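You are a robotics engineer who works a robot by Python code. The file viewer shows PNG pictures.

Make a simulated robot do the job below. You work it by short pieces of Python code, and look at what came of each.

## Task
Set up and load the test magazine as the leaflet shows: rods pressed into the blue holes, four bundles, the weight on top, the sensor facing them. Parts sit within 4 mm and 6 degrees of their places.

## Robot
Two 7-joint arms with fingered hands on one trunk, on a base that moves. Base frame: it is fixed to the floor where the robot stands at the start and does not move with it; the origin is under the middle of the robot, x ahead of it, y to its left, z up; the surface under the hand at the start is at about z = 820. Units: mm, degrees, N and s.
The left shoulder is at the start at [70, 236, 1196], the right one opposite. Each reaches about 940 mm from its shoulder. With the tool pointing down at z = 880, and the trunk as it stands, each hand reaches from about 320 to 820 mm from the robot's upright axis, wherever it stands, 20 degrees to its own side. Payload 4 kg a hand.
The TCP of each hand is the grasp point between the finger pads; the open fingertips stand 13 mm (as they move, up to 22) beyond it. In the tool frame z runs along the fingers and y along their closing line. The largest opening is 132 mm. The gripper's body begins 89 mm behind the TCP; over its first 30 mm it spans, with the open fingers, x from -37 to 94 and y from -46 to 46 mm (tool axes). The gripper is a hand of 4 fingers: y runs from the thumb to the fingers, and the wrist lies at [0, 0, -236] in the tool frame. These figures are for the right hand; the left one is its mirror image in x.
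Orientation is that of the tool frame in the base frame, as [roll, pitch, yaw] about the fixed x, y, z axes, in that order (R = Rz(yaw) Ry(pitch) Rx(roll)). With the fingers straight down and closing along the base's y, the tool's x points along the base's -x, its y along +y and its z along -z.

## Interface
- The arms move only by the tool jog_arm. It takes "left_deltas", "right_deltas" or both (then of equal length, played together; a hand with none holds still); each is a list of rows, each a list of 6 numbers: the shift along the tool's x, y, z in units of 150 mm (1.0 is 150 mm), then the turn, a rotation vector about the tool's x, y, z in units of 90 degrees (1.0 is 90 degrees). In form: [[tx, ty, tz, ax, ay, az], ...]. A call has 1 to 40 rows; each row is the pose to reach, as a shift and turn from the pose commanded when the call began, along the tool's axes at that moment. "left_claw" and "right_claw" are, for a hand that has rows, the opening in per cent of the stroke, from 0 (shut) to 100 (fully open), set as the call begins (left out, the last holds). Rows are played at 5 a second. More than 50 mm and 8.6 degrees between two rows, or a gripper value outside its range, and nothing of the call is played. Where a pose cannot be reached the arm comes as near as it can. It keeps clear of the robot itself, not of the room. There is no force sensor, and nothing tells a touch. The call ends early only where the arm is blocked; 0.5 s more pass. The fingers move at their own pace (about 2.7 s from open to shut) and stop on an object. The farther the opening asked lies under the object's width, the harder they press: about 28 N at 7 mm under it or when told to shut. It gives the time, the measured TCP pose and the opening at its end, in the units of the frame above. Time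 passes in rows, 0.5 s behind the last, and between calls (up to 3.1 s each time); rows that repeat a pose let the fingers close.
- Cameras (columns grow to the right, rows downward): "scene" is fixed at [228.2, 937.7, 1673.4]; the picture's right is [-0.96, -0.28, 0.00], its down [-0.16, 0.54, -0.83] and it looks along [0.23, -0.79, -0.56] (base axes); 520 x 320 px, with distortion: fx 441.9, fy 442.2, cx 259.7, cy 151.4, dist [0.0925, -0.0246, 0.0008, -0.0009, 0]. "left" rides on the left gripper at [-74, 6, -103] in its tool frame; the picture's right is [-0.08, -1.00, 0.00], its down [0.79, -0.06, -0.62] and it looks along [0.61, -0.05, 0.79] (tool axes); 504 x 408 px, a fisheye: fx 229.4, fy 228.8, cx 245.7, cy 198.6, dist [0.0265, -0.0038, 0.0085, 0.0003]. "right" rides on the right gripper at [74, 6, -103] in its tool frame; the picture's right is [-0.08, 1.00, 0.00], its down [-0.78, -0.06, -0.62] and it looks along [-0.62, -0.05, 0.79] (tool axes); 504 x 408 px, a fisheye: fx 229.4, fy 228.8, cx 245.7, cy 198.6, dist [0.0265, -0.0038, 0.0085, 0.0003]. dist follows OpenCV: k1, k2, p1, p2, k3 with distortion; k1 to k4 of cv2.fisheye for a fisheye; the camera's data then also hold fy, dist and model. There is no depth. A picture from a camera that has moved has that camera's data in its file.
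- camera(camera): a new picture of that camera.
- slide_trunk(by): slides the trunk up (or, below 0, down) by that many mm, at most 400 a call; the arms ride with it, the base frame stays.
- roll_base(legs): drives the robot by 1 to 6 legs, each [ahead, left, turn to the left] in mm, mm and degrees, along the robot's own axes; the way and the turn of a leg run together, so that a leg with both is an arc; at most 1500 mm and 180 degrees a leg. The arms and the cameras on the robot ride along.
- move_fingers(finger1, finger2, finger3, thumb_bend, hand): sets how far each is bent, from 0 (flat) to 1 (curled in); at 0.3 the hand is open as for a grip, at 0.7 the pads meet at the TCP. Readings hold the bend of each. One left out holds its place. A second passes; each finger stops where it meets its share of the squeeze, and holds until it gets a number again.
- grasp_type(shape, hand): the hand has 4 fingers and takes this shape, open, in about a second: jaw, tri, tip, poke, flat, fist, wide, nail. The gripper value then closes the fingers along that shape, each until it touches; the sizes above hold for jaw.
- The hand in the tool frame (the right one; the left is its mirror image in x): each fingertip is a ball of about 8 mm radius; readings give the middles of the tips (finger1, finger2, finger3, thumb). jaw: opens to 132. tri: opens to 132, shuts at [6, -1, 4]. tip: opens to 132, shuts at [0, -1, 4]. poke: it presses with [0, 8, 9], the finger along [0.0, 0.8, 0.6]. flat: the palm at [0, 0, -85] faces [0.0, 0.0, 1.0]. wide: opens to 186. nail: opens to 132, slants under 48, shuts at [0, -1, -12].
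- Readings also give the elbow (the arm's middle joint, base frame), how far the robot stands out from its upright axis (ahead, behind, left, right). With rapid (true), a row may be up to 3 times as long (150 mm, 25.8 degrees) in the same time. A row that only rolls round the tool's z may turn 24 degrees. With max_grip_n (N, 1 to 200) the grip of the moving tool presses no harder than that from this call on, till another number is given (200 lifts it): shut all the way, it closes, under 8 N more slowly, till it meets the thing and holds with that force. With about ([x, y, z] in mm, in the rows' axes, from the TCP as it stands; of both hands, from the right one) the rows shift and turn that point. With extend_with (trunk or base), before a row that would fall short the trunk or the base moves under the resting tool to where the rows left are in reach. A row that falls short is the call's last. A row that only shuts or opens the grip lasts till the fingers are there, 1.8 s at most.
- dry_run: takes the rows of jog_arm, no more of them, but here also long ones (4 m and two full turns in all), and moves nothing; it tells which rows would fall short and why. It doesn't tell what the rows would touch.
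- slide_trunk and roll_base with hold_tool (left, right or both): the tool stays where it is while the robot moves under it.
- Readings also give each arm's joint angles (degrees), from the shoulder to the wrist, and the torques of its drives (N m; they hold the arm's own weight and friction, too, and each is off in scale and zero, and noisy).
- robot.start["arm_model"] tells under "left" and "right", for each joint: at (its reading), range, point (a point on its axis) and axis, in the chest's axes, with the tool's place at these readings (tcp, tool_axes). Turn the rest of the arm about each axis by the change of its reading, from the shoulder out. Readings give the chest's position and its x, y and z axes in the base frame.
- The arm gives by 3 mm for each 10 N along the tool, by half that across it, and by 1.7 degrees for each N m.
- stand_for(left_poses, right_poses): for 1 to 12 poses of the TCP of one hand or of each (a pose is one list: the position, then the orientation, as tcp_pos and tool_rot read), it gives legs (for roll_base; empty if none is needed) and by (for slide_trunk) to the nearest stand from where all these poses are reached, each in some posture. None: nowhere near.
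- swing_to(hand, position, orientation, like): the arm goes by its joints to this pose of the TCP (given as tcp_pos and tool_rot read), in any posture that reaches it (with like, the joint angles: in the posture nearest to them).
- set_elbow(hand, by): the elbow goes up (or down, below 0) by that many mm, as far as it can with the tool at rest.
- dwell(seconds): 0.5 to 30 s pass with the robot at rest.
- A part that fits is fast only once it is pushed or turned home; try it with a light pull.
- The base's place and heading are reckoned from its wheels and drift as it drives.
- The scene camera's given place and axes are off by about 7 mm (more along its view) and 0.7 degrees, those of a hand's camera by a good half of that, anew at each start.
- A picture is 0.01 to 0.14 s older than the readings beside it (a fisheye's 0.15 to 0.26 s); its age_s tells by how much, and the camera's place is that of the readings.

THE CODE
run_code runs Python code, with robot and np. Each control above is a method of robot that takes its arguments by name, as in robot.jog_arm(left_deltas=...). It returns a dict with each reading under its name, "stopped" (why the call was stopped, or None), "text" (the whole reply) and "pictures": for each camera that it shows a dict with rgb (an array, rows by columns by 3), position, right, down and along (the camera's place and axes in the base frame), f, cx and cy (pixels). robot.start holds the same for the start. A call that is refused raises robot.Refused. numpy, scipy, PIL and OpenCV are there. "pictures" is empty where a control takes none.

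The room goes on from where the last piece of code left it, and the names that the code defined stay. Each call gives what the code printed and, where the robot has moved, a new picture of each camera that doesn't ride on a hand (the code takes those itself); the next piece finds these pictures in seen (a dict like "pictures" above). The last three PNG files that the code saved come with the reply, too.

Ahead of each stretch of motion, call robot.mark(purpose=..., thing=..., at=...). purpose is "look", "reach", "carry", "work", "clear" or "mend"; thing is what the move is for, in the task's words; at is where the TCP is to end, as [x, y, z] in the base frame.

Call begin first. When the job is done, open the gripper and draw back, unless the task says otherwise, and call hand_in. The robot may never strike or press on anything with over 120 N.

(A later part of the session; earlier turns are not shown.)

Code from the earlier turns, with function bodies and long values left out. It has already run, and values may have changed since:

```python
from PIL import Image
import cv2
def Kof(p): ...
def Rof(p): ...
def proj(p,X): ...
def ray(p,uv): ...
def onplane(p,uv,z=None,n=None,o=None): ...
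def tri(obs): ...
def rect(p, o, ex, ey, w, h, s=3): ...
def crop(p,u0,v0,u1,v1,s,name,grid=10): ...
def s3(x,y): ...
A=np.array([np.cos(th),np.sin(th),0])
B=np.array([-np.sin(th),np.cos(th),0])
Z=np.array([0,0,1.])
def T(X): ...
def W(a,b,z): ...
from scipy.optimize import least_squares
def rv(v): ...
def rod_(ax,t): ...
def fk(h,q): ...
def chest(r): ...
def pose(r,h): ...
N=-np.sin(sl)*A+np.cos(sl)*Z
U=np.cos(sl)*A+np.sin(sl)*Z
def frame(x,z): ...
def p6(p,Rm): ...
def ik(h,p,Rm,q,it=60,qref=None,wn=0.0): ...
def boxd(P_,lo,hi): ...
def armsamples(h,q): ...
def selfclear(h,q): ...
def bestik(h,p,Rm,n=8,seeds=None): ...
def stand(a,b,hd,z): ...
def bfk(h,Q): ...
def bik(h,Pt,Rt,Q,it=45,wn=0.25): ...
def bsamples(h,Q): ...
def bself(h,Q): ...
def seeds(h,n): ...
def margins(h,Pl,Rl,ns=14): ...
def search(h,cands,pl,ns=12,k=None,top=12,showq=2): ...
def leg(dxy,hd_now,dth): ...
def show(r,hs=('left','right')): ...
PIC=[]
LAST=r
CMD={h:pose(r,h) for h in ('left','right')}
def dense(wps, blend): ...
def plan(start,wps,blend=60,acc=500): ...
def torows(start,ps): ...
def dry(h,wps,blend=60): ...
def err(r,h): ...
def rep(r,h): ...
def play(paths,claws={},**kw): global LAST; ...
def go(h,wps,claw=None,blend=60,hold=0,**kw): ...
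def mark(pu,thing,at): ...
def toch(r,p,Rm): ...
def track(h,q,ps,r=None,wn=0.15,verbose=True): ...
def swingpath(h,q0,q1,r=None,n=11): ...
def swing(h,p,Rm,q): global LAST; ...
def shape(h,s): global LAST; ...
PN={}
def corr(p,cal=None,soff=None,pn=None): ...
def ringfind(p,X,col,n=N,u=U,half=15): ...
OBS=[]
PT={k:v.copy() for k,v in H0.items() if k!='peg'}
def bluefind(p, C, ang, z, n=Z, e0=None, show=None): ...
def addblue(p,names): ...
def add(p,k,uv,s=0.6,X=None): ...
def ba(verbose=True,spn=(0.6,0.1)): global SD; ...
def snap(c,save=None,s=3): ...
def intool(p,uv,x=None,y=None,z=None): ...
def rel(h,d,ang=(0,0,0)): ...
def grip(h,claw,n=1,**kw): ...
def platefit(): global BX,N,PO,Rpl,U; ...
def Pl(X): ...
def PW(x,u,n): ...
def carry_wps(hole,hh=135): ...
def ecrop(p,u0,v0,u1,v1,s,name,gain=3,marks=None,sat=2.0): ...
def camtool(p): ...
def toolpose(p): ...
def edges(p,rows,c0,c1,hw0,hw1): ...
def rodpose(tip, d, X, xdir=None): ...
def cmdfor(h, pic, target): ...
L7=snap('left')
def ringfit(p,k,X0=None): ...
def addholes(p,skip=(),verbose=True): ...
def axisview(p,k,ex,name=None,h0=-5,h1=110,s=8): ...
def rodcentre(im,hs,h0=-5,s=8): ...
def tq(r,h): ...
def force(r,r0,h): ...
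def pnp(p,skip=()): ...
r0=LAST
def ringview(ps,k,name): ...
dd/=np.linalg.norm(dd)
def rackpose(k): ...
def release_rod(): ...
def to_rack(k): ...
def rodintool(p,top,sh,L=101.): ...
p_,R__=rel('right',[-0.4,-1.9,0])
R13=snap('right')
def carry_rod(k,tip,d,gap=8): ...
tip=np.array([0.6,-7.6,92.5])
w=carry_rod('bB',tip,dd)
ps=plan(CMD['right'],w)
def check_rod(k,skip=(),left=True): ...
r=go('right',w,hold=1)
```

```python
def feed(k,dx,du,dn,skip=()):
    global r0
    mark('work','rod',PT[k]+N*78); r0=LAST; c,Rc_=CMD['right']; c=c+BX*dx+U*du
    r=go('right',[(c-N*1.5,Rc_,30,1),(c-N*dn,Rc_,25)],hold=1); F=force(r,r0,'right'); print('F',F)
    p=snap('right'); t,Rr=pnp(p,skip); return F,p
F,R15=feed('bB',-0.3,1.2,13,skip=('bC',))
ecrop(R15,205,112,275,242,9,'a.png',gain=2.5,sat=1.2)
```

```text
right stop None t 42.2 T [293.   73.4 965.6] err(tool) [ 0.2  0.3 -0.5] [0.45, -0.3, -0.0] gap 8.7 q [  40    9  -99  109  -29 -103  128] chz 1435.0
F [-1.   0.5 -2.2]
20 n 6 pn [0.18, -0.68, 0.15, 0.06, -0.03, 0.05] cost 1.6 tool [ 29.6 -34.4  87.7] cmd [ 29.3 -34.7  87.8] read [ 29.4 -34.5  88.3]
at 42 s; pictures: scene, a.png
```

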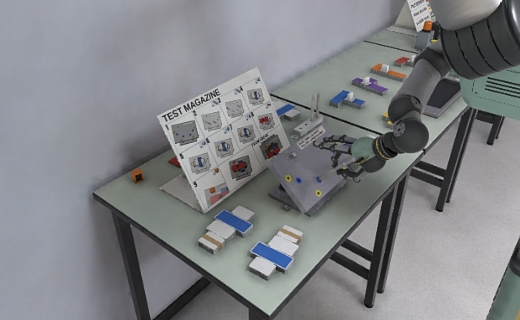

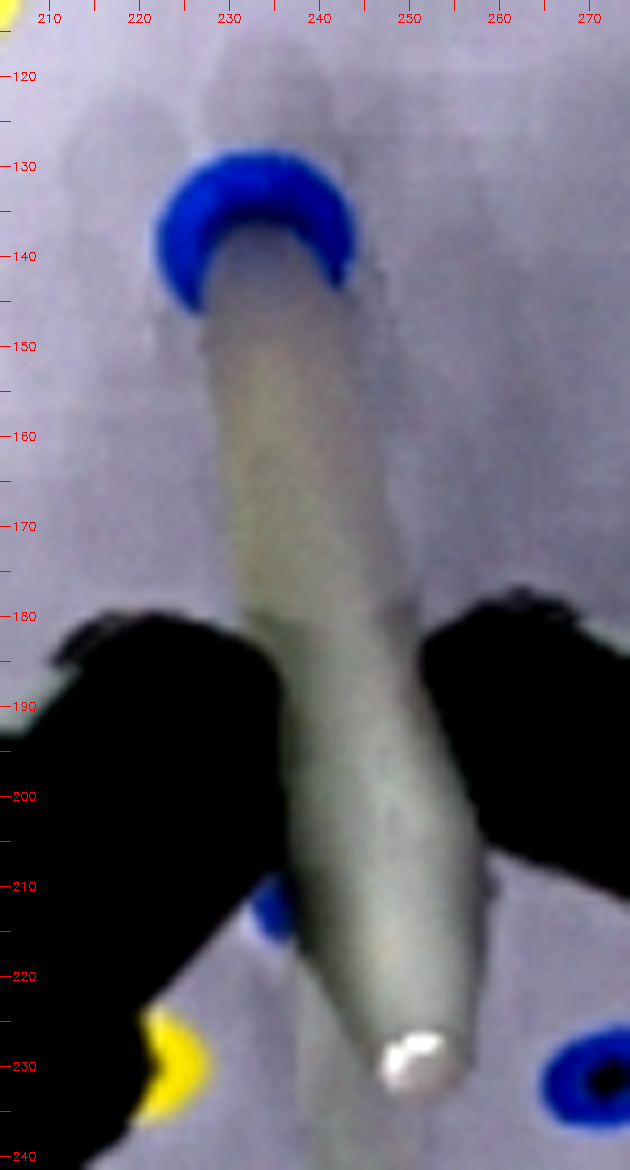

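```python
def press(k,n_to,n_pull,skip=()):
    c,Rc_=CMD['right']; n0=Pl(c)[2]
    r=go('right',[(c-N*(n0-n_to),Rc_,20)],hold=1); F1=force(r,r0,'right'); print('F',F1,r['right_fingertips'][1::2])
    p=snap('right'); pnp(p,skip)
    r=go('right',[(c-N*(n0-n_pull),Rc_,30)]); F2=force(r,r0,'right'); print('F',F2,r['right_fingertips'][1::2])
    p2=snap('right'); pnp(p2,skip); ringview([p,p2],k,'b.png'); ecrop(p2,205,112,275,242,9,'a.png',gain=2.5,sat=1.2)
    return p,p2
R16,R17=press('bB',68.3,80.5,skip=('bC',))
```

```text
right stop None t 44.4 T [299.6  74.4 955.8] err(tool) [ 1.2 -0.3 -8.4] [-0.05, 0.26, 0.15] gap 9.6 q [  42    9 -101  107  -29 -100  130] chz 1433.6
F [  0.9   0.4 -16.6] [[-0.5, 10.5, 3.7], [0.2, -11.2, 2.2]]
21 n 7 pn [0.54, -1.03, 0.57, 0.14, -0.02, 0.04] cost 3.6 tool [ 30.1 -35.   74.6] cmd [ 29.3 -34.7  68.3] read [ 30.4 -35.8  76.6]
right stop None t 45.8 T [301.1  73.8 957.5] err(tool) [0.6 0.8 3.7] [0.05, -0.09, 0.21] gap 9.2 q [  42    9 -100  108  -29 -101  130] chz 1435.0
F [1.1 1.  3.5] [[-1.3, 9.4, 4.1], [-1.2, -12.5, 1.4]]
22 n 7 pn [0.19, -0.23, 0.89, 0.02, 0.03, 0.01] cost 2.7 tool [ 29.2 -33.4  76.2] cmd [ 29.3 -34.7  80.5] read [ 29.9 -33.5  76.9]
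at 46 s; pictures: scene, b.png, a.png
```

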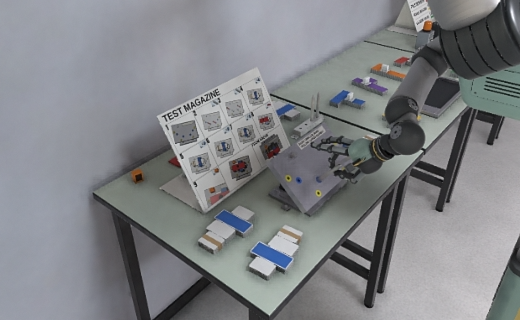

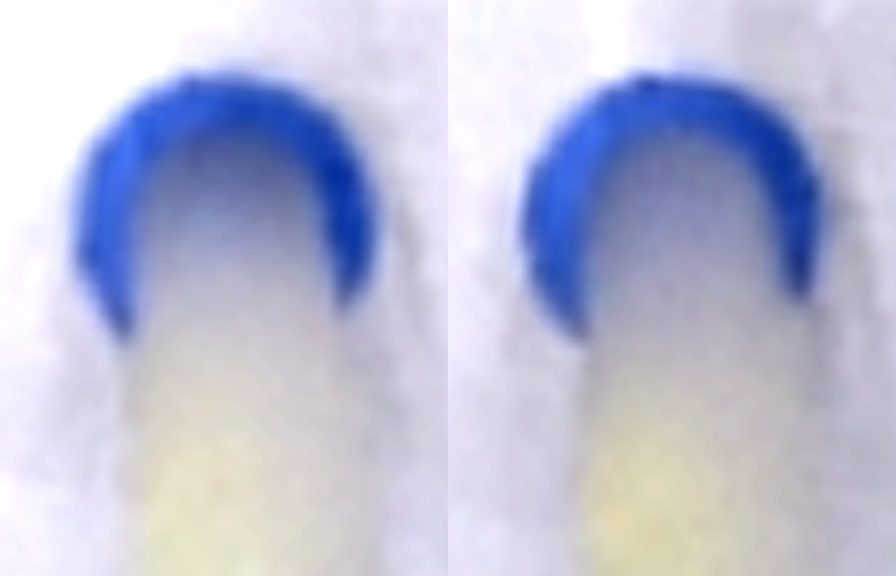

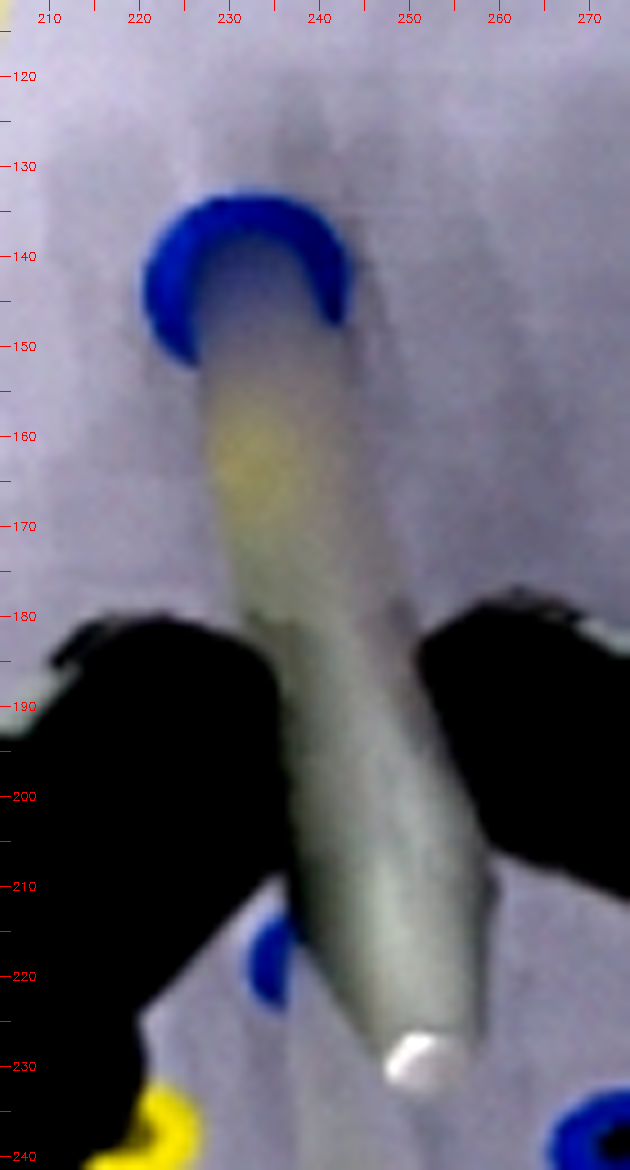

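```python
def rackpose(k):
    F=frame([1,0,0],dd); Rm=frame(B,-Z)@F.T
    top=np.array([0.9,2.4,4.2])-dd*28.5
    return PT[k]-Rm@top,Rm
r=release_rod()
if r['right_finger_gap']>16:
    r=to_rack('r3')
    R18=snap('right'); q=corr(R18); ecrop(R18,200,120,290,290,7,'a.png',gain=2,sat=1,marks=[proj(q,PT[k]-Z*d) for k in ('r3','r4') for d in (0,101)])
```

```text
right stop None t 46.9 T [298.7  74.3 957.7] err(tool) [ 1.1 -0.5 -0.7] [0.05, -0.02, 0.28] gap 29.9 q [  42    9 -101  108  -28 -101  130] chz 1433.4
right stop None t 51.2 T [ 600.4 -276.9  919. ] err(tool) [0.6 0.6 1.1] [-0.02, 0.13, -0.29] gap 33.4 q [ 35   0   3  58  11 -87 -15] chz 1436.1
at 51 s; pictures: scene, a.png
```

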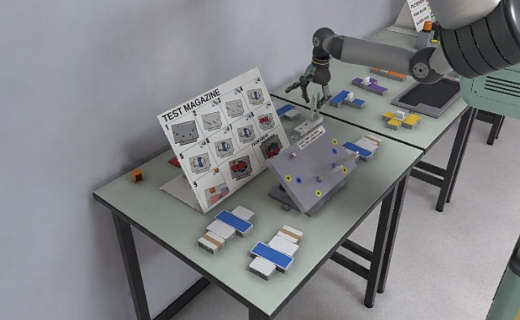

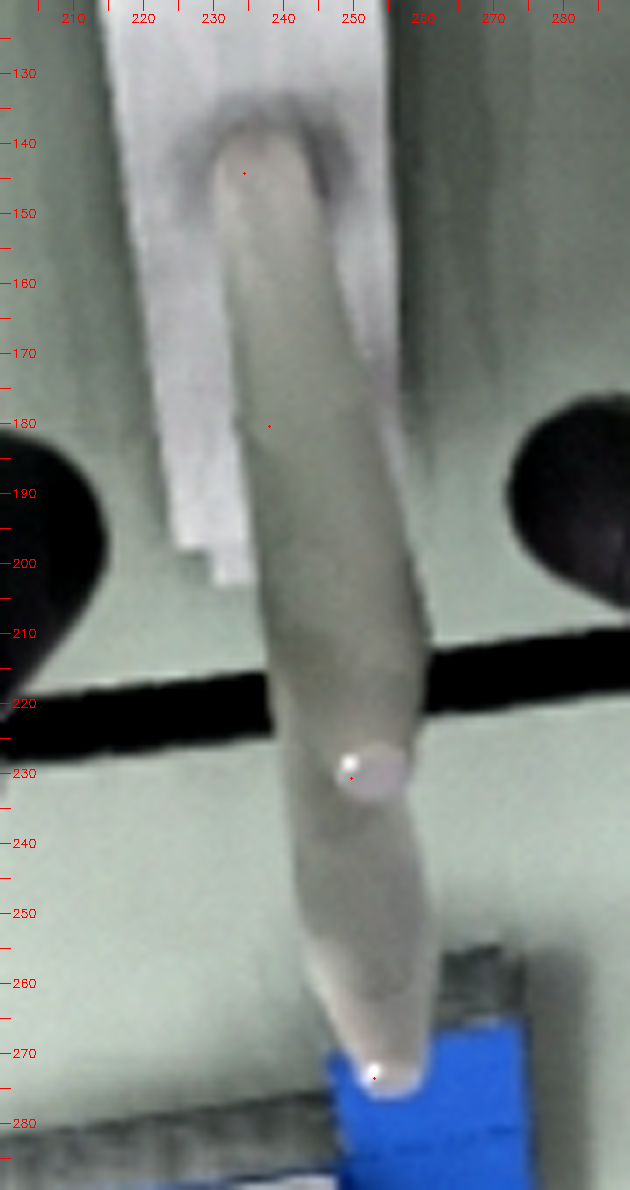

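```python
add(R18,'r3',(252.5,229.8),0.4); add(R18,'r4',(254.8,273.6),0.5)
p_,R__=rel('right',[0,0.5,0])
r=play({'right':[(p_,R__)]*4},{'right':0}); print(r['right_fingertips'])
tip=np.array([0.7,-8.6,93.5])
w=carry_rod('bA',tip,dd,gap=7); ps=plan(CMD['right'],w)
print([Pl(p+Rm@tip).astype(int).tolist() for p,Rm in ps][6:])
t=robot.dry_run(right_deltas=torows(CMD['right'],ps+[(ps[-1][0]-N*33,ps[-1][1])]))['text']; print(t)
if 5<r['right_finger_gap']<12 and 'every row' in t:
    mark('carry','rod',PT['bA']+N*78)
    r=go('right',w,hold=1); print(r['right_fingertips'])
    R19=check_rod('bA',skip=('bC','bB'))
```

```text
right stop None t 54.1 T [ 600.  -276.9  921.2] err(tool) [ 0.6 -0.2 -1.2] [-0.12, 0.13, -0.29] gap 9.8 q [ 34   0   3  58  11 -87 -15] chz 1436.1
[[22.6, 77.7, 3.1], [-0.6, 11.8, 3.7], [-22.3, 83.8, 1.5], [0.8, -10.9, 1.8]]
[[-261, 131, -47], [-237, 117, -21], [-211, 99, -1], [-184, 80, 18], [-157, 62, 38], [-125, 46, 54], [-86, 37, 62], [-42, 35, 61], [2, 35, 59], [45, 32, 54], [76, 14, 43], [90, 1, 30], [92, 0, 15], [92, 0, 6]]
every row is in reach
right fingertips at the last pose, as now bent (base frame): [[420.0, -7.0, 1026.0], [369.0, -10.0, 978.0], [405.0, -51.0, 1031.0], [353.0, -3.0, 962.0]]
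right stop None t 59.3 T [311.5 136.  997.1] err(tool) [0.8 0.2 0.2] [0.15, 0.13, -0.14] gap 9.8 q [  40    1  -95  103  -23 -104  117] chz 1434.6
[[22.6, 77.7, 3.1], [-0.6, 11.8, 3.7], [-22.3, 83.8, 1.5], [0.7, -10.2, 1.5]]
24 n 5 pn [0.09, -1.35, -0.55, 0.07, 0.04, 0.02] cost 2.9 tool [ 91.8   0.1 100. ] cmd [ 91.5  -0.7 100.9] read [ 92.3  -0.5 100.7]
u [[25.0, 32.0, 39.0, 46.0, 53.0, 60.0, 67.0, 74.0], [1.88, 1.62, 1.81, 2.44, 2.31, 1.94, 2.75, 2.31], [12.1, 12.4, 12.8, 12.0, 11.2, 12.0, 11.9, 11.0]]
x [[25.0, 32.0, 39.0, 46.0, 53.0, 60.0, 67.0, 74.0], [1.88, 2.19, -1.06, 0.0, -0.06, 0.94, 0.38, 2.19], [11.6, 13.0, 7.2, 5.1, 6.5, 11.8, 12.4, 15.5]]
at 59 s; pictures: scene, b.png, a.png
```

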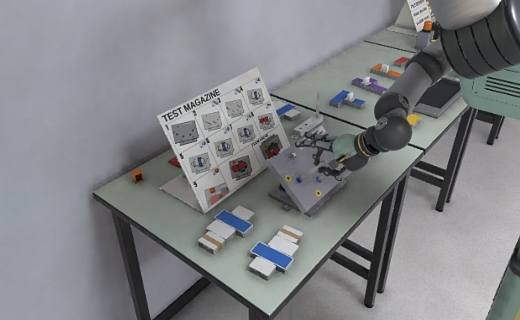

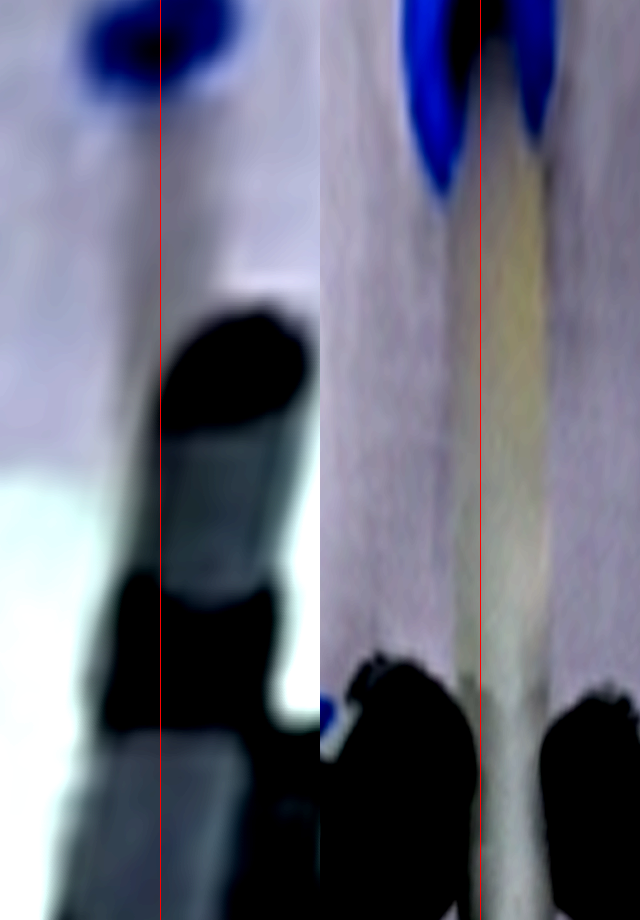

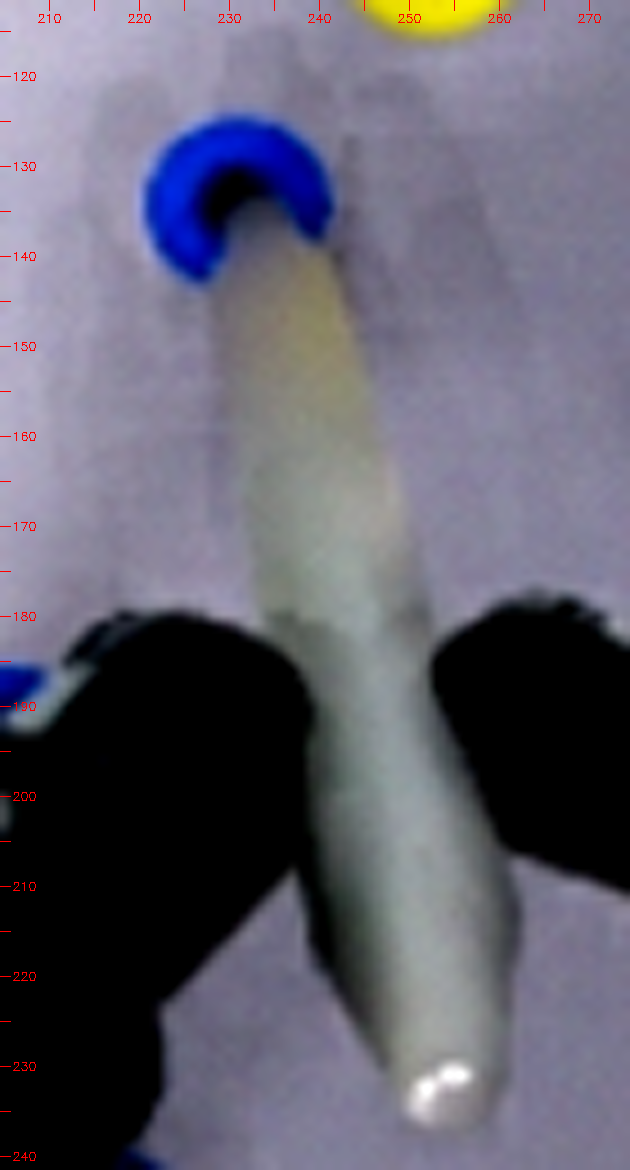

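```python
F,R20=feed('bA',-1.0,-1.6,12.5,skip=('bC','bB'))
ecrop(R20,205,112,275,242,9,'a.png',gain=2.5,sat=1.2)
```

```text
right stop None t 60.4 T [318.3 134.7 987.7] err(tool) [ 0.4  1.  -0.7] [-0.05, 0.06, -0.07] gap 9.8 q [  41    1  -96  101  -22 -102  118] chz 1434.7
F [ 1.2 -0.1 -1.3]
26 n 5 pn [0.5, -0.06, 1.3, -0.0, 0.04, 0.11] cost 3.7 tool [90.2 -1.4 88.4] cmd [90.5 -2.3 88.4] read [90.9 -1.4 89.1]
at 60 s; pictures: scene, a.png
```

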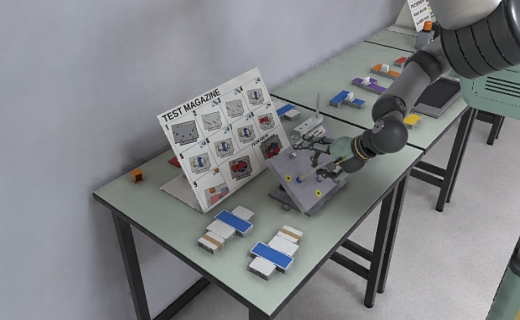

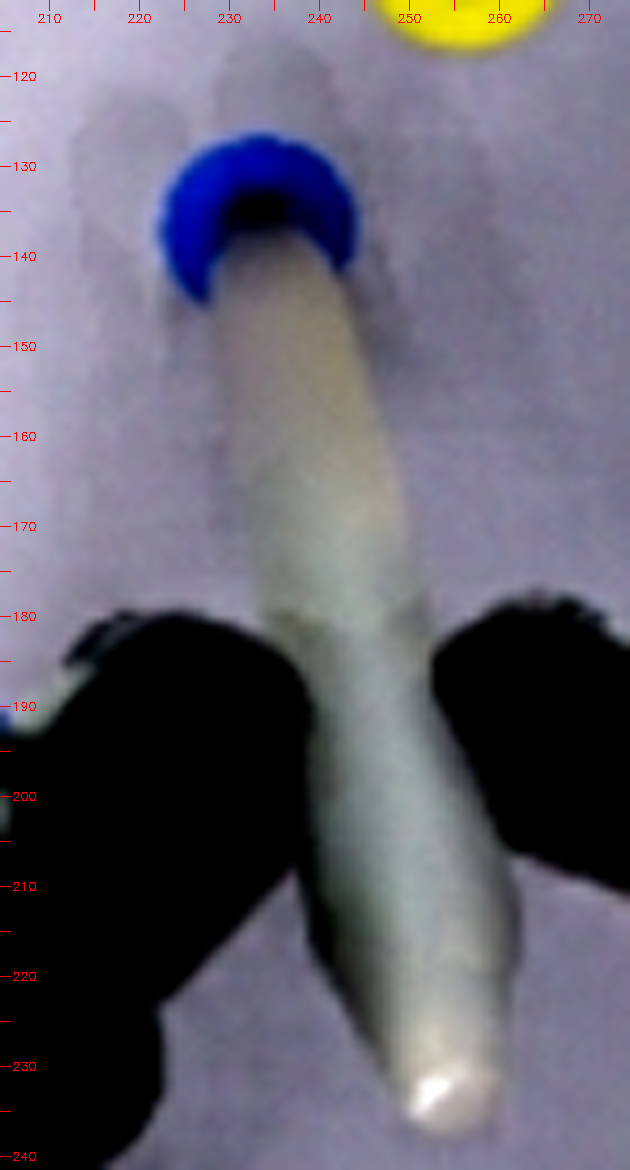

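```python
R21,R22=press('bA',66,78.3,skip=('bC','bB'))
```

```text
right stop None t 62.8 T [324.6 136.1 975.2] err(tool) [ 1.9 -1.3 -9.6] [-0.05, 0.41, -0.13] gap 10.2 q [ 42   1 -97  99 -22 -99 119] chz 1435.4
F [ -0.4   0.3 -19.6] [[-0.6, 11.8, 3.7], [0.7, -10.2, 1.5]]
27 n 5 pn [-0.1, -0.62, 0.95, 0.01, 0.06, 0.03] cost 2.5 tool [91.8 -3.1 73.2] cmd [90.5 -2.3 66. ] read [92.4 -4.6 75.5]
right stop None t 64.1 T [327.1 133.8 976.9] err(tool) [-0.4  0.4  3.2] [0.15, 0.06, -0.21] gap 10.1 q [  42    1  -97  100  -22 -100  119] chz 1435.2
F [-1.1  0.9  1.4] [[-0.6, 11.8, 3.7], [0.7, -10.2, 1.5]]
28 n 5 pn [0.09, -1.39, 1.48, 0.06, 0.01, 0.14] cost 4.3 tool [90.5 -1.7 74.3] cmd [90.5 -2.3 78.3] read [90.1 -1.6 75.1]
at 64 s; pictures: scene, b.png, a.png
```

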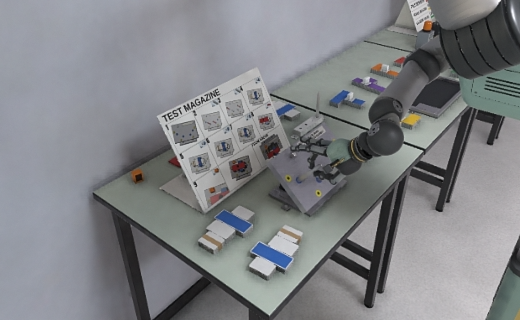

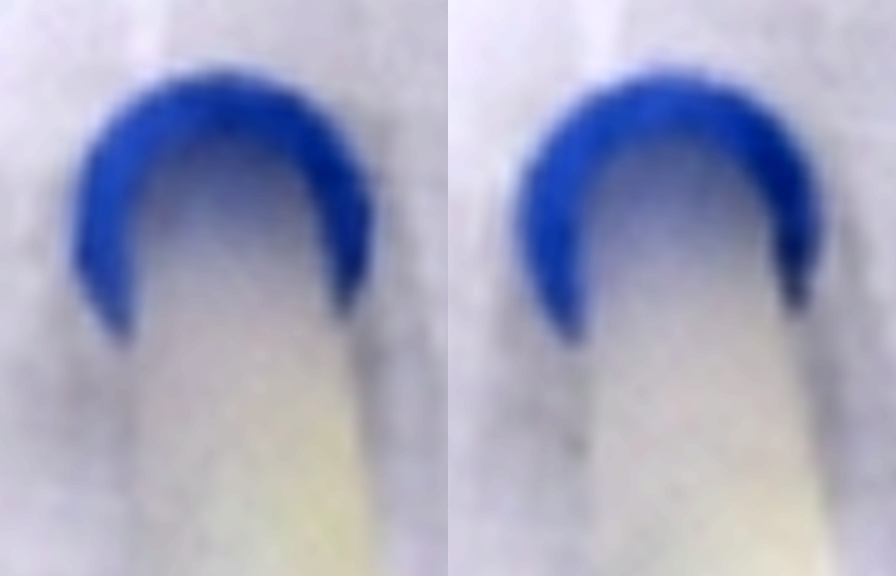

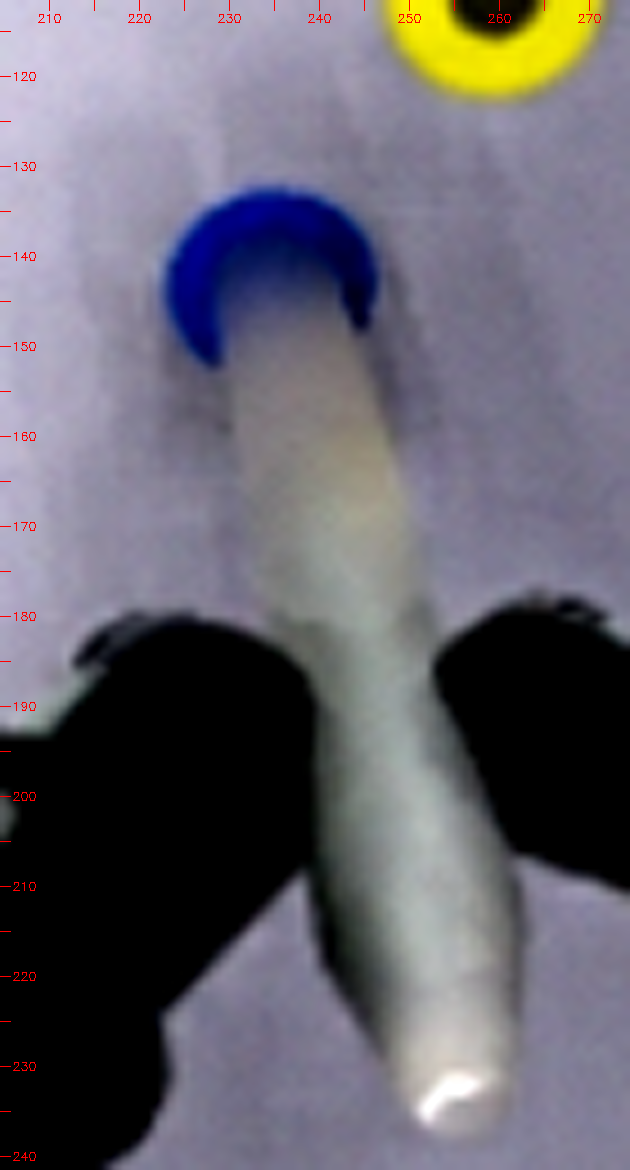

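```python
OBS[:]=[o for o in OBS if not(PIC[o[0]]['cam']=='left' and o[0]>11)]
ba(False); platefit()
r=release_rod()
if r['right_finger_gap']>16:
    r=to_rack('r4')
    R23=snap('right'); q=corr(R23); ecrop(R23,200,120,290,260,8,'a.png',gain=2,sat=1,marks=[proj(q,PT[k]-Z*d) for k in ('r4',) for d in (0,101)])
```

```text
N [-0.6428, 0.0029, 0.766] slope 40.0 BX [0.0072, 1.0, 0.0024] PO [375.8  42.8 919.9]
{'yA': [117.78, 21.86, -0.05], 'bA': [92.07, -0.07, -0.04], 'yB': [61.97, -61.86, 0.13], 'bB': [30.11, -34.16, 0.03], 'bC': [-53.84, -34.26, -0.08], 'yC': [-77.91, -62.13, -0.08], 'bD': [-92.07, 0.07, -0.01], 'yD': [-117.84, 22.07, 0.1]}
right stop None t 65.2 T [326.8 134.  976.1] err(tool) [-0.1 -0.1  1. ] [0.05, 0.2, -0.21] gap 26.4 q [ 42   1 -97  99 -22 -99 119] chz 1434.7
right stop None t 70.0 T [ 600.  -315.3  917.5] err(tool) [-1.7  0.6  2.1] [0.18, 0.01, -0.1] gap 33.6 q [ 36   2   6  56  12 -86 -19] chz 1435.1
at 70 s; pictures: scene, a.png
```

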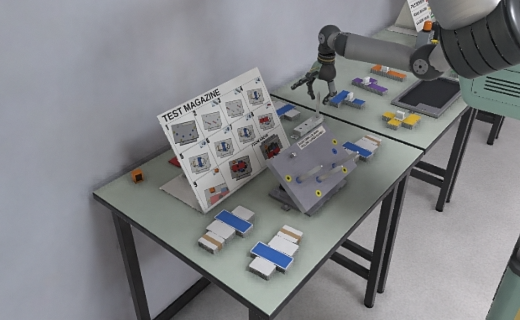

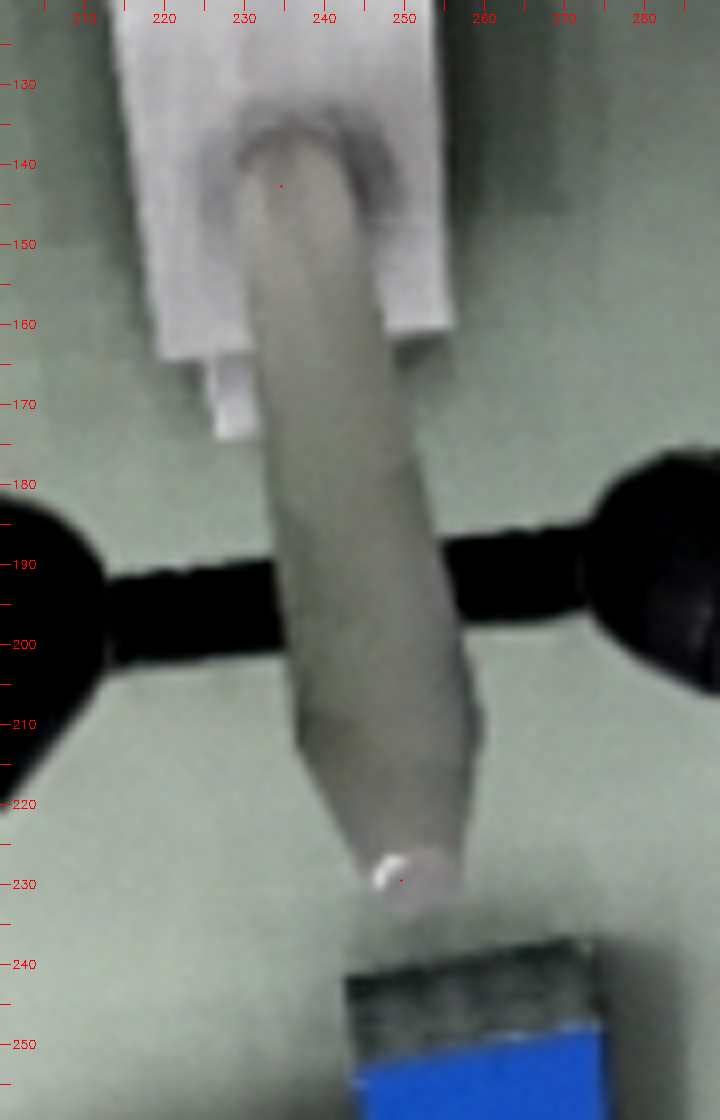

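```python
add(R23,'r4',(251,229.5),0.4)
r=grip('right',0,n=1); print(r['right_fingertips'])
tip=np.array([0.9,-7.6,92.5])
w=carry_rod('bD',tip,dd,gap=6); ps=plan(CMD['right'],w)
print([Pl(p+Rm@tip).astype(int).tolist() for p,Rm in ps][6:])
t=robot.dry_run(right_deltas=torows(CMD['right'],ps+[(ps[-1][0]-N*33,ps[-1][1])]))['text']; print(t)
if 5<r['right_finger_gap']<12 and 'every row' in t:
    mark('carry','rod',PT['bD']+N*78)
    r=go('right',w,hold=1); print(r['right_fingertips'])
    R24=check_rod('bD',skip=('bC','bB','bA'))
```

```text
right stop None t 72.5 T [ 599.2 -314.9  920.2] err(tool) [-1.3  0.  -0.7] [0.08, -0.09, -0.11] gap 10.1 q [ 35   2   6  56  12 -87 -19] chz 1435.1
[[22.9, 84.6, 2.1], [0.0, 7.7, 4.7], [-23.1, 84.9, 0.7], [0.8, -13.8, 1.0]]
[[-279, 132, -45], [-253, 117, -19], [-226, 98, 0], [-197, 78, 20], [-169, 58, 40], [-141, 38, 59], [-117, 20, 61], [-101, 7, 45], [-93, 0, 30], [-92, 0, 14], [-92, 0, 5]]
every row is in reach
right fingertips at the last pose, as now bent (base frame): [[350.0, -179.0, 1029.0], [294.0, -179.0, 972.0], [332.0, -221.0, 1029.0], [278.0, -172.0, 957.0]]
right stop None t 76.2 T [309.5 -50.1 995.5] err(tool) [-0.2  0.1 -1.5] [0.19, 0.13, -0.03] gap 9.3 q [ 40  31 -92 127 -40 -99 133] chz 1434.1
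[[22.4, 78.2, 4.2], [0.0, 7.7, 4.7], [-23.0, 84.2, 1.6], [0.2, -13.0, 1.9]]
30 n 2 pn [1.3, 1.61, -0.25, -0.09, 0.08, 0.03] cost 3.6 tool [-93.9   0.1 102.9] cmd [-93.   -1.5  98.8] read [-93.1  -1.6 100.3]
u [[25.0, 32.0, 39.0, 46.0, 53.0, 60.0, 67.0, 74.0], [0.06, -0.06, -0.31, 1.75, 1.0, 1.31, -0.25, -0.56], [12.5, 12.5, 12.0, 15.9, 14.9, 15.5, 12.1, 12.5]]
x [[25.0, 32.0, 39.0, 46.0, 53.0, 60.0, 67.0, 74.0], [0.44, 0.88, 2.0, 2.81, 1.56, 1.62, 1.38, 1.62], [6.0, 12.4, 12.9, 14.2, 11.0, 11.6, 11.9, 11.4]]
at 76 s; pictures: scene, b.png, a.png
```

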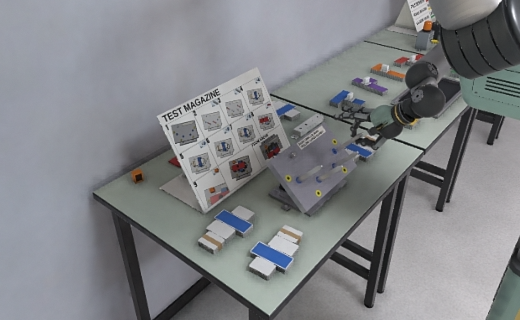

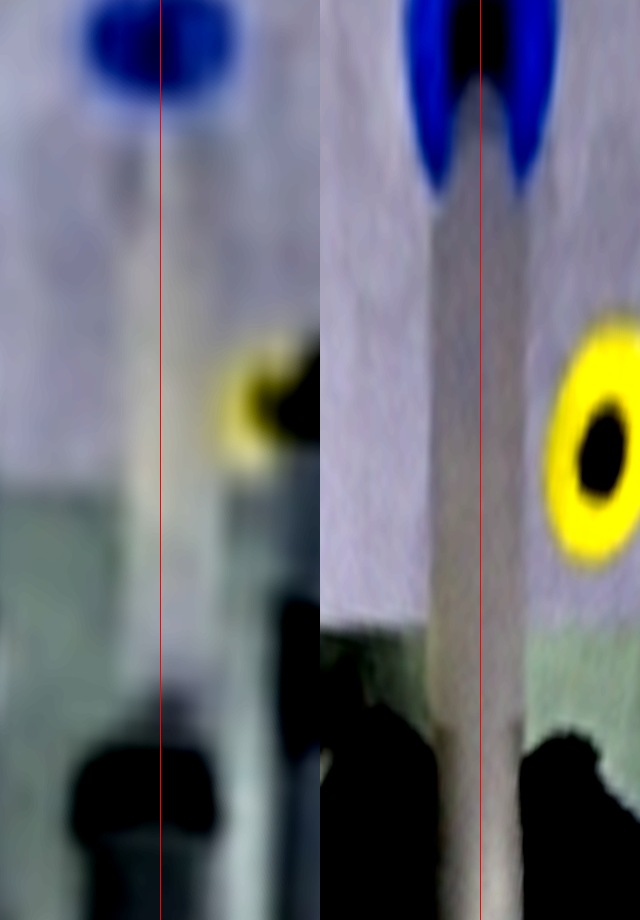

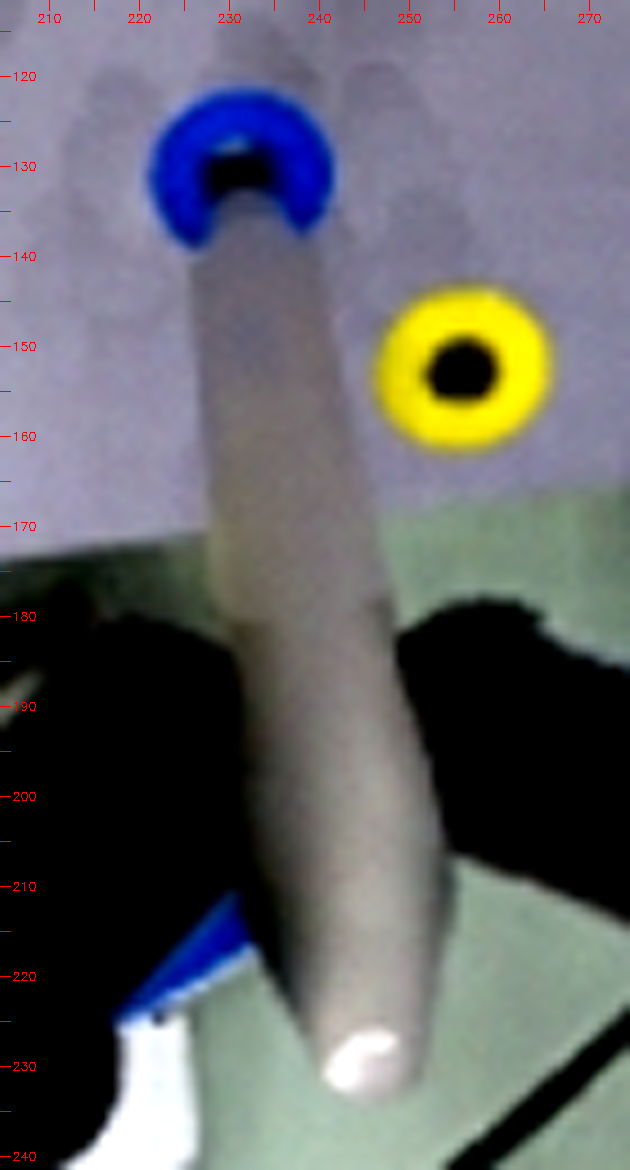

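```python
R25=check_rod('bD',skip=('bC','bB','bA'))
print(R24['age_s'],R25['age_s'],R25['position']-R24['position'])
for p in (R24,R25): print([(o[1],o[2].round(2).tolist()) for o in OBS if o[0]==p['id']])
Image.fromarray(cv2.resize(R25['rgb'],None,fx=3,fy=3,interpolation=cv2.INTER_CUBIC)).save('c.png')
```

```text
32 n 2 pn [1.29, 1.61, -0.2, -0.09, 0.07, 0.03] cost 3.4 tool [-93.9   0.1 102.8] cmd [-93.   -1.5  98.8] read [-93.1  -1.6 100.3]
u [[25.0, 32.0, 39.0, 46.0, 53.0, 60.0, 67.0, 74.0], [0.12, -0.31, -0.25, 1.75, 1.0, 1.31, -0.31, -0.56], [12.4, 11.8, 12.1, 15.9, 14.9, 15.5, 12.2, 12.5]]
x [[25.0, 32.0, 39.0, 46.0, 53.0, 60.0, 67.0, 74.0], [3.62, 1.19, 1.94, 3.0, 2.0, 1.5, 1.62, 1.38], [12.6, 10.8, 13.0, 13.9, 11.1, 12.1, 11.6, 11.4]]
0.237 0.237 [0. 0. 0.]
[('bD', [231.39, 131.19]), ('yD', [256.03, 152.76])]
[('bD', [231.38, 131.16]), ('yD', [256.05, 152.76])]
at 76 s; pictures: b.png, a.png, c.png
```

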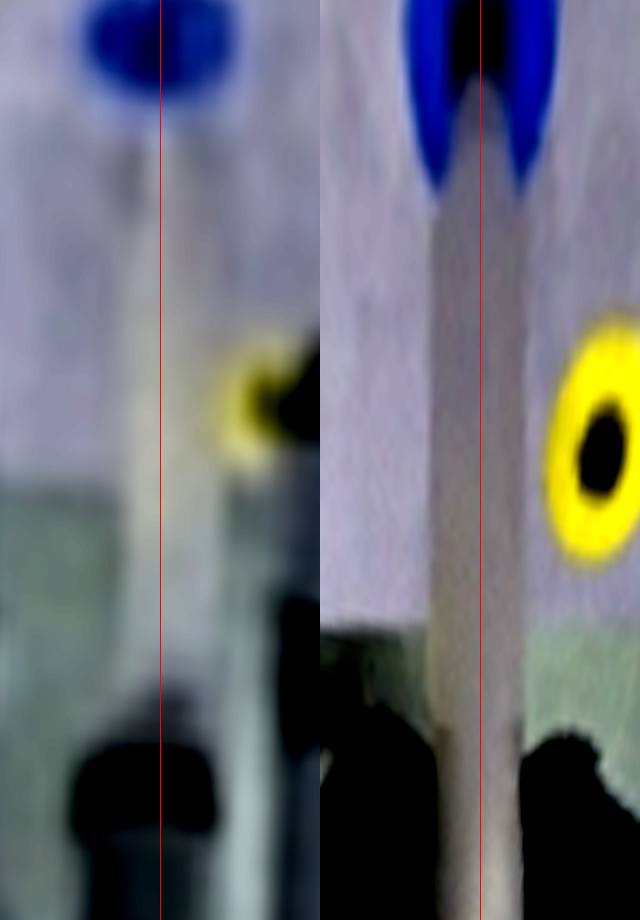

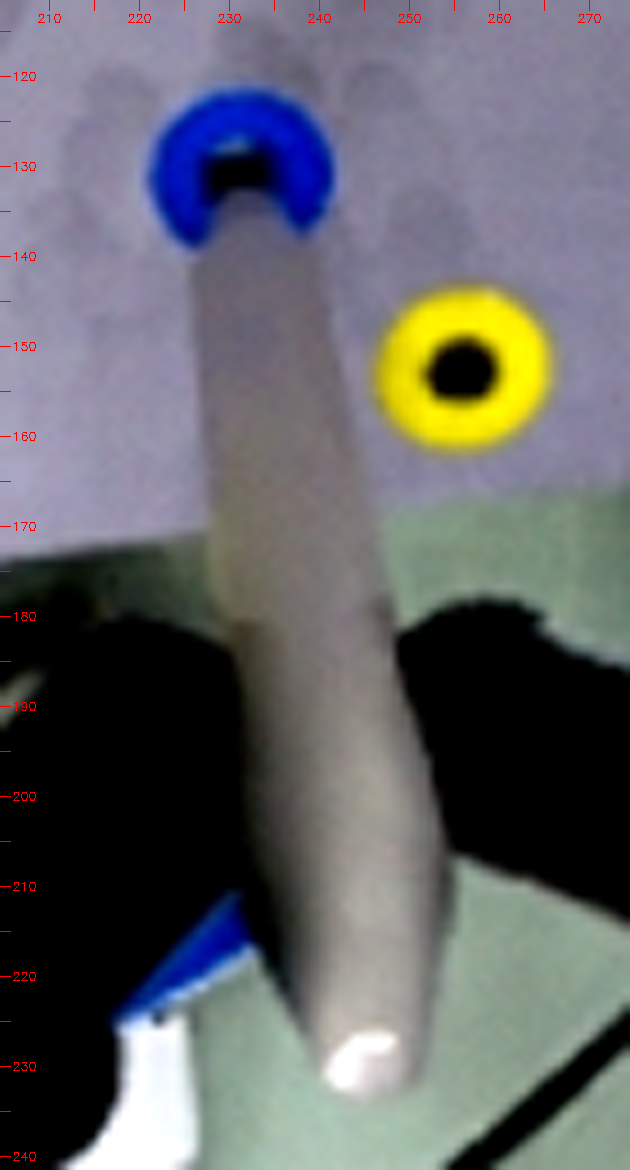

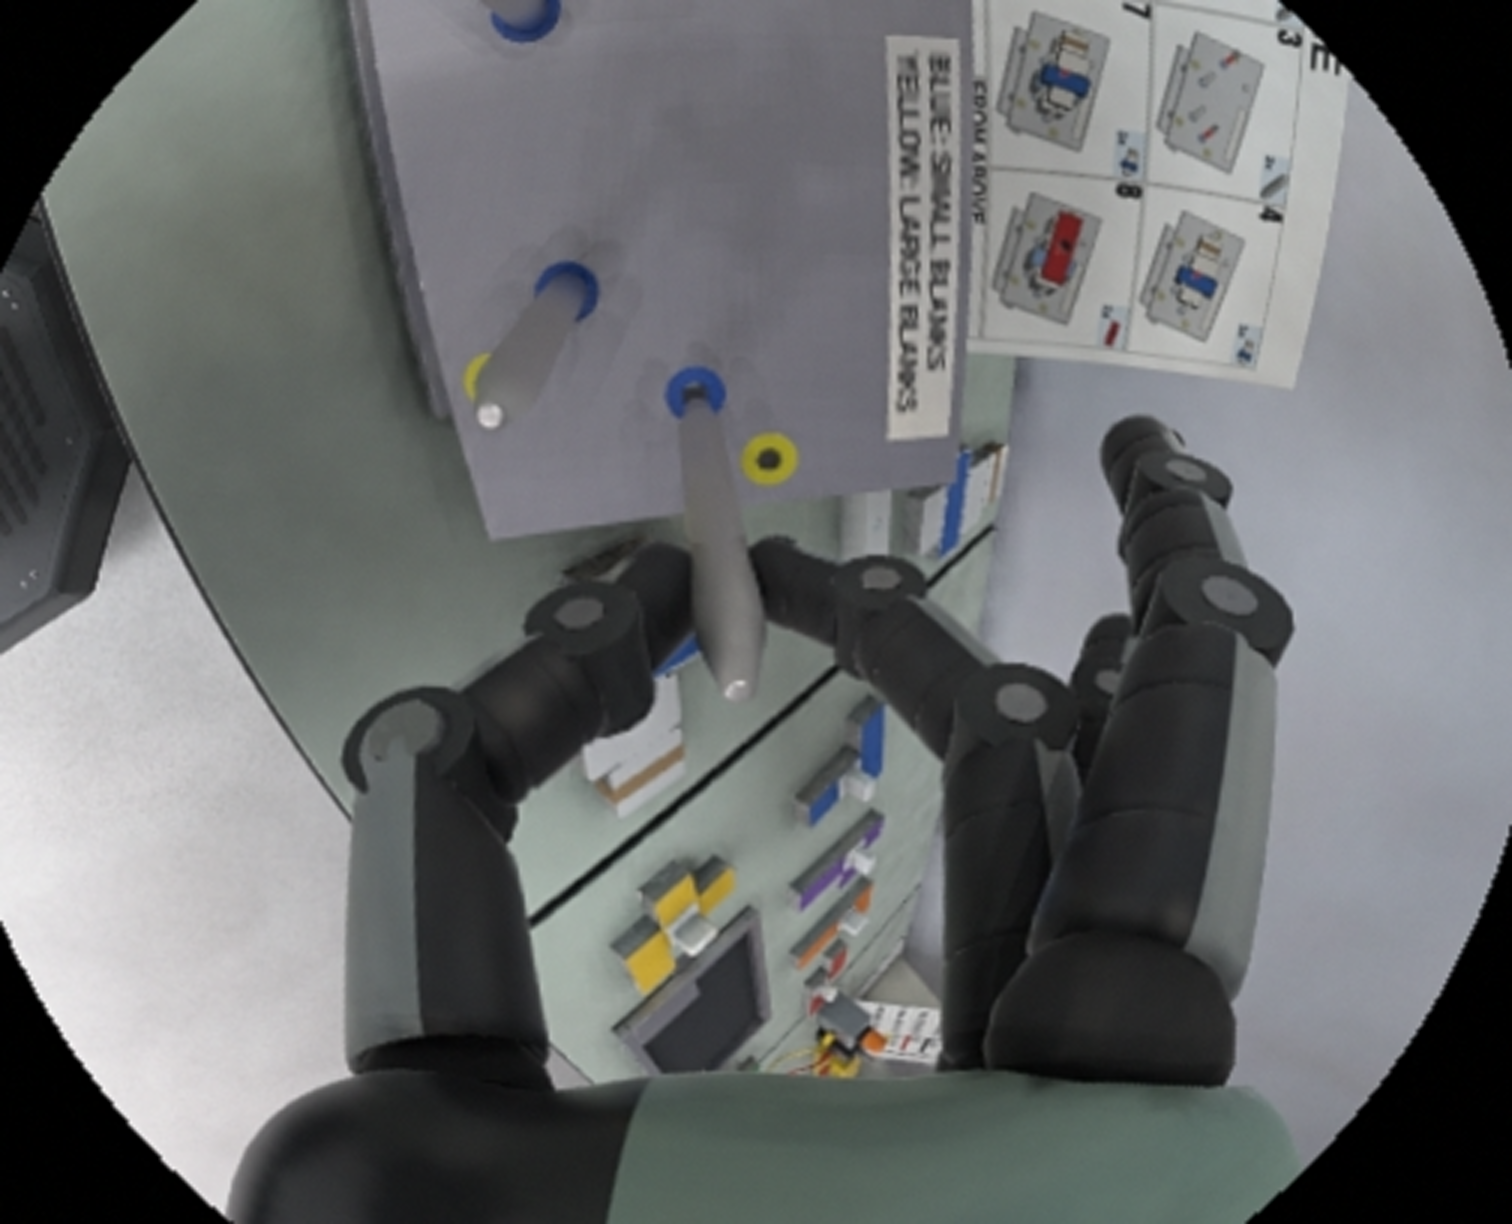

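```python
F,R26=feed('bD',0.6,0.0,13.5,skip=('bB','bA'))
ecrop(R26,205,112,275,242,9,'a.png',gain=2.5,sat=1.2)
```

```text
right stop None t 77.3 T [314.7 -49.8 988.4] err(tool) [-0.5  0.  -6.3] [-0.01, 0.13, -0.03] gap 9.4 q [ 42  30 -94 126 -41 -97 135] chz 1435.1
F [  2.6   1.3 -12.1]
34 n 3 pn [1.38, -0.27, -0.39, 0.01, 0.06, 0.04] cost 1.4 tool [-92.3  -1.1  90.3] cmd [-92.4  -1.5  85.3] read [-92.8  -2.1  91.5]
at 77 s; pictures: scene, a.png
```

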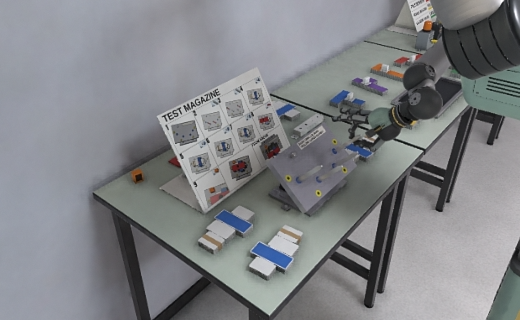

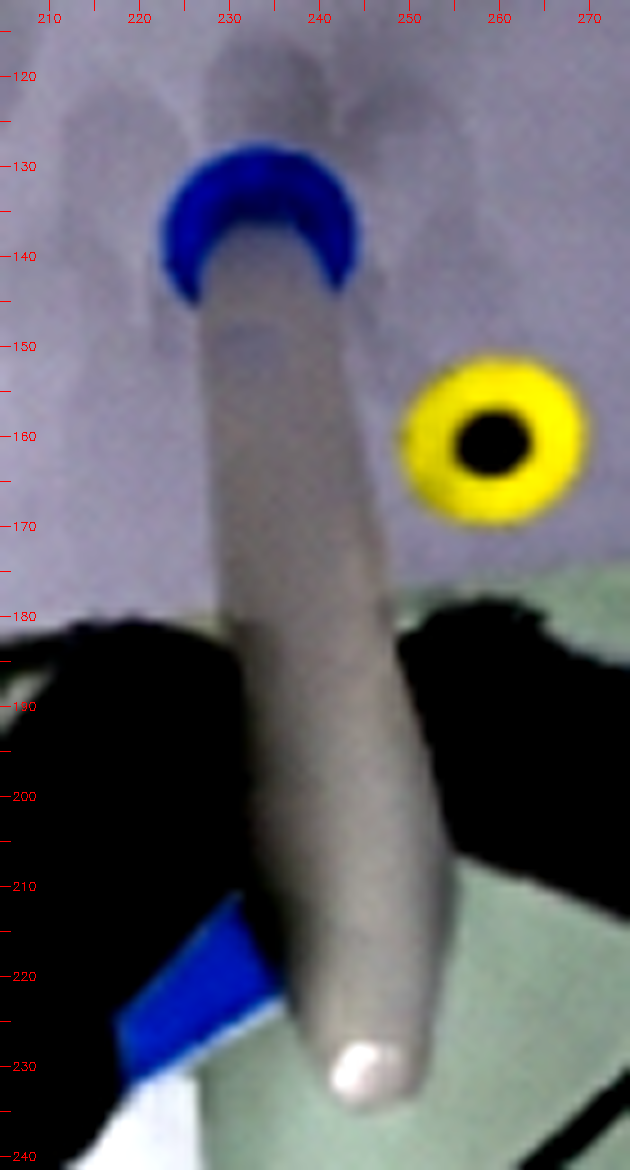

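```python
mark('mend','rod',PT['bD']+N*85)
c,Rc_=CMD['right']
r=go('right',[(c+N*8.5,Rc_,30,0.3),(c+N*8.5-BX*1.5,Rc_,10,0.3),(c-BX*1.5,Rc_,18)],hold=1); print('F',force(r,r0,'right'))
R27=snap('right'); pnp(R27,('bB','bA')); ecrop(R27,205,112,275,242,9,'a.png',gain=2.5,sat=1.2)
```

```text
right stop None t 79.0 T [314.4 -49.9 988. ] err(tool) [ 0.9 -0.5 -6.2] [-0.01, 0.13, -0.03] gap 9.4 q [ 42  30 -94 126 -41 -97 135] chz 1435.1
F [  2.5   1.5 -13. ]
35 n 3 pn [1.11, -0.03, 0.22, -0.0, 0.04, 0.03] cost 1.0 tool [-93.7  -1.8  90.5] cmd [-93.9  -1.5  85.3] read [-93.   -2.6  91.4]
at 79 s; pictures: scene, a.png
```

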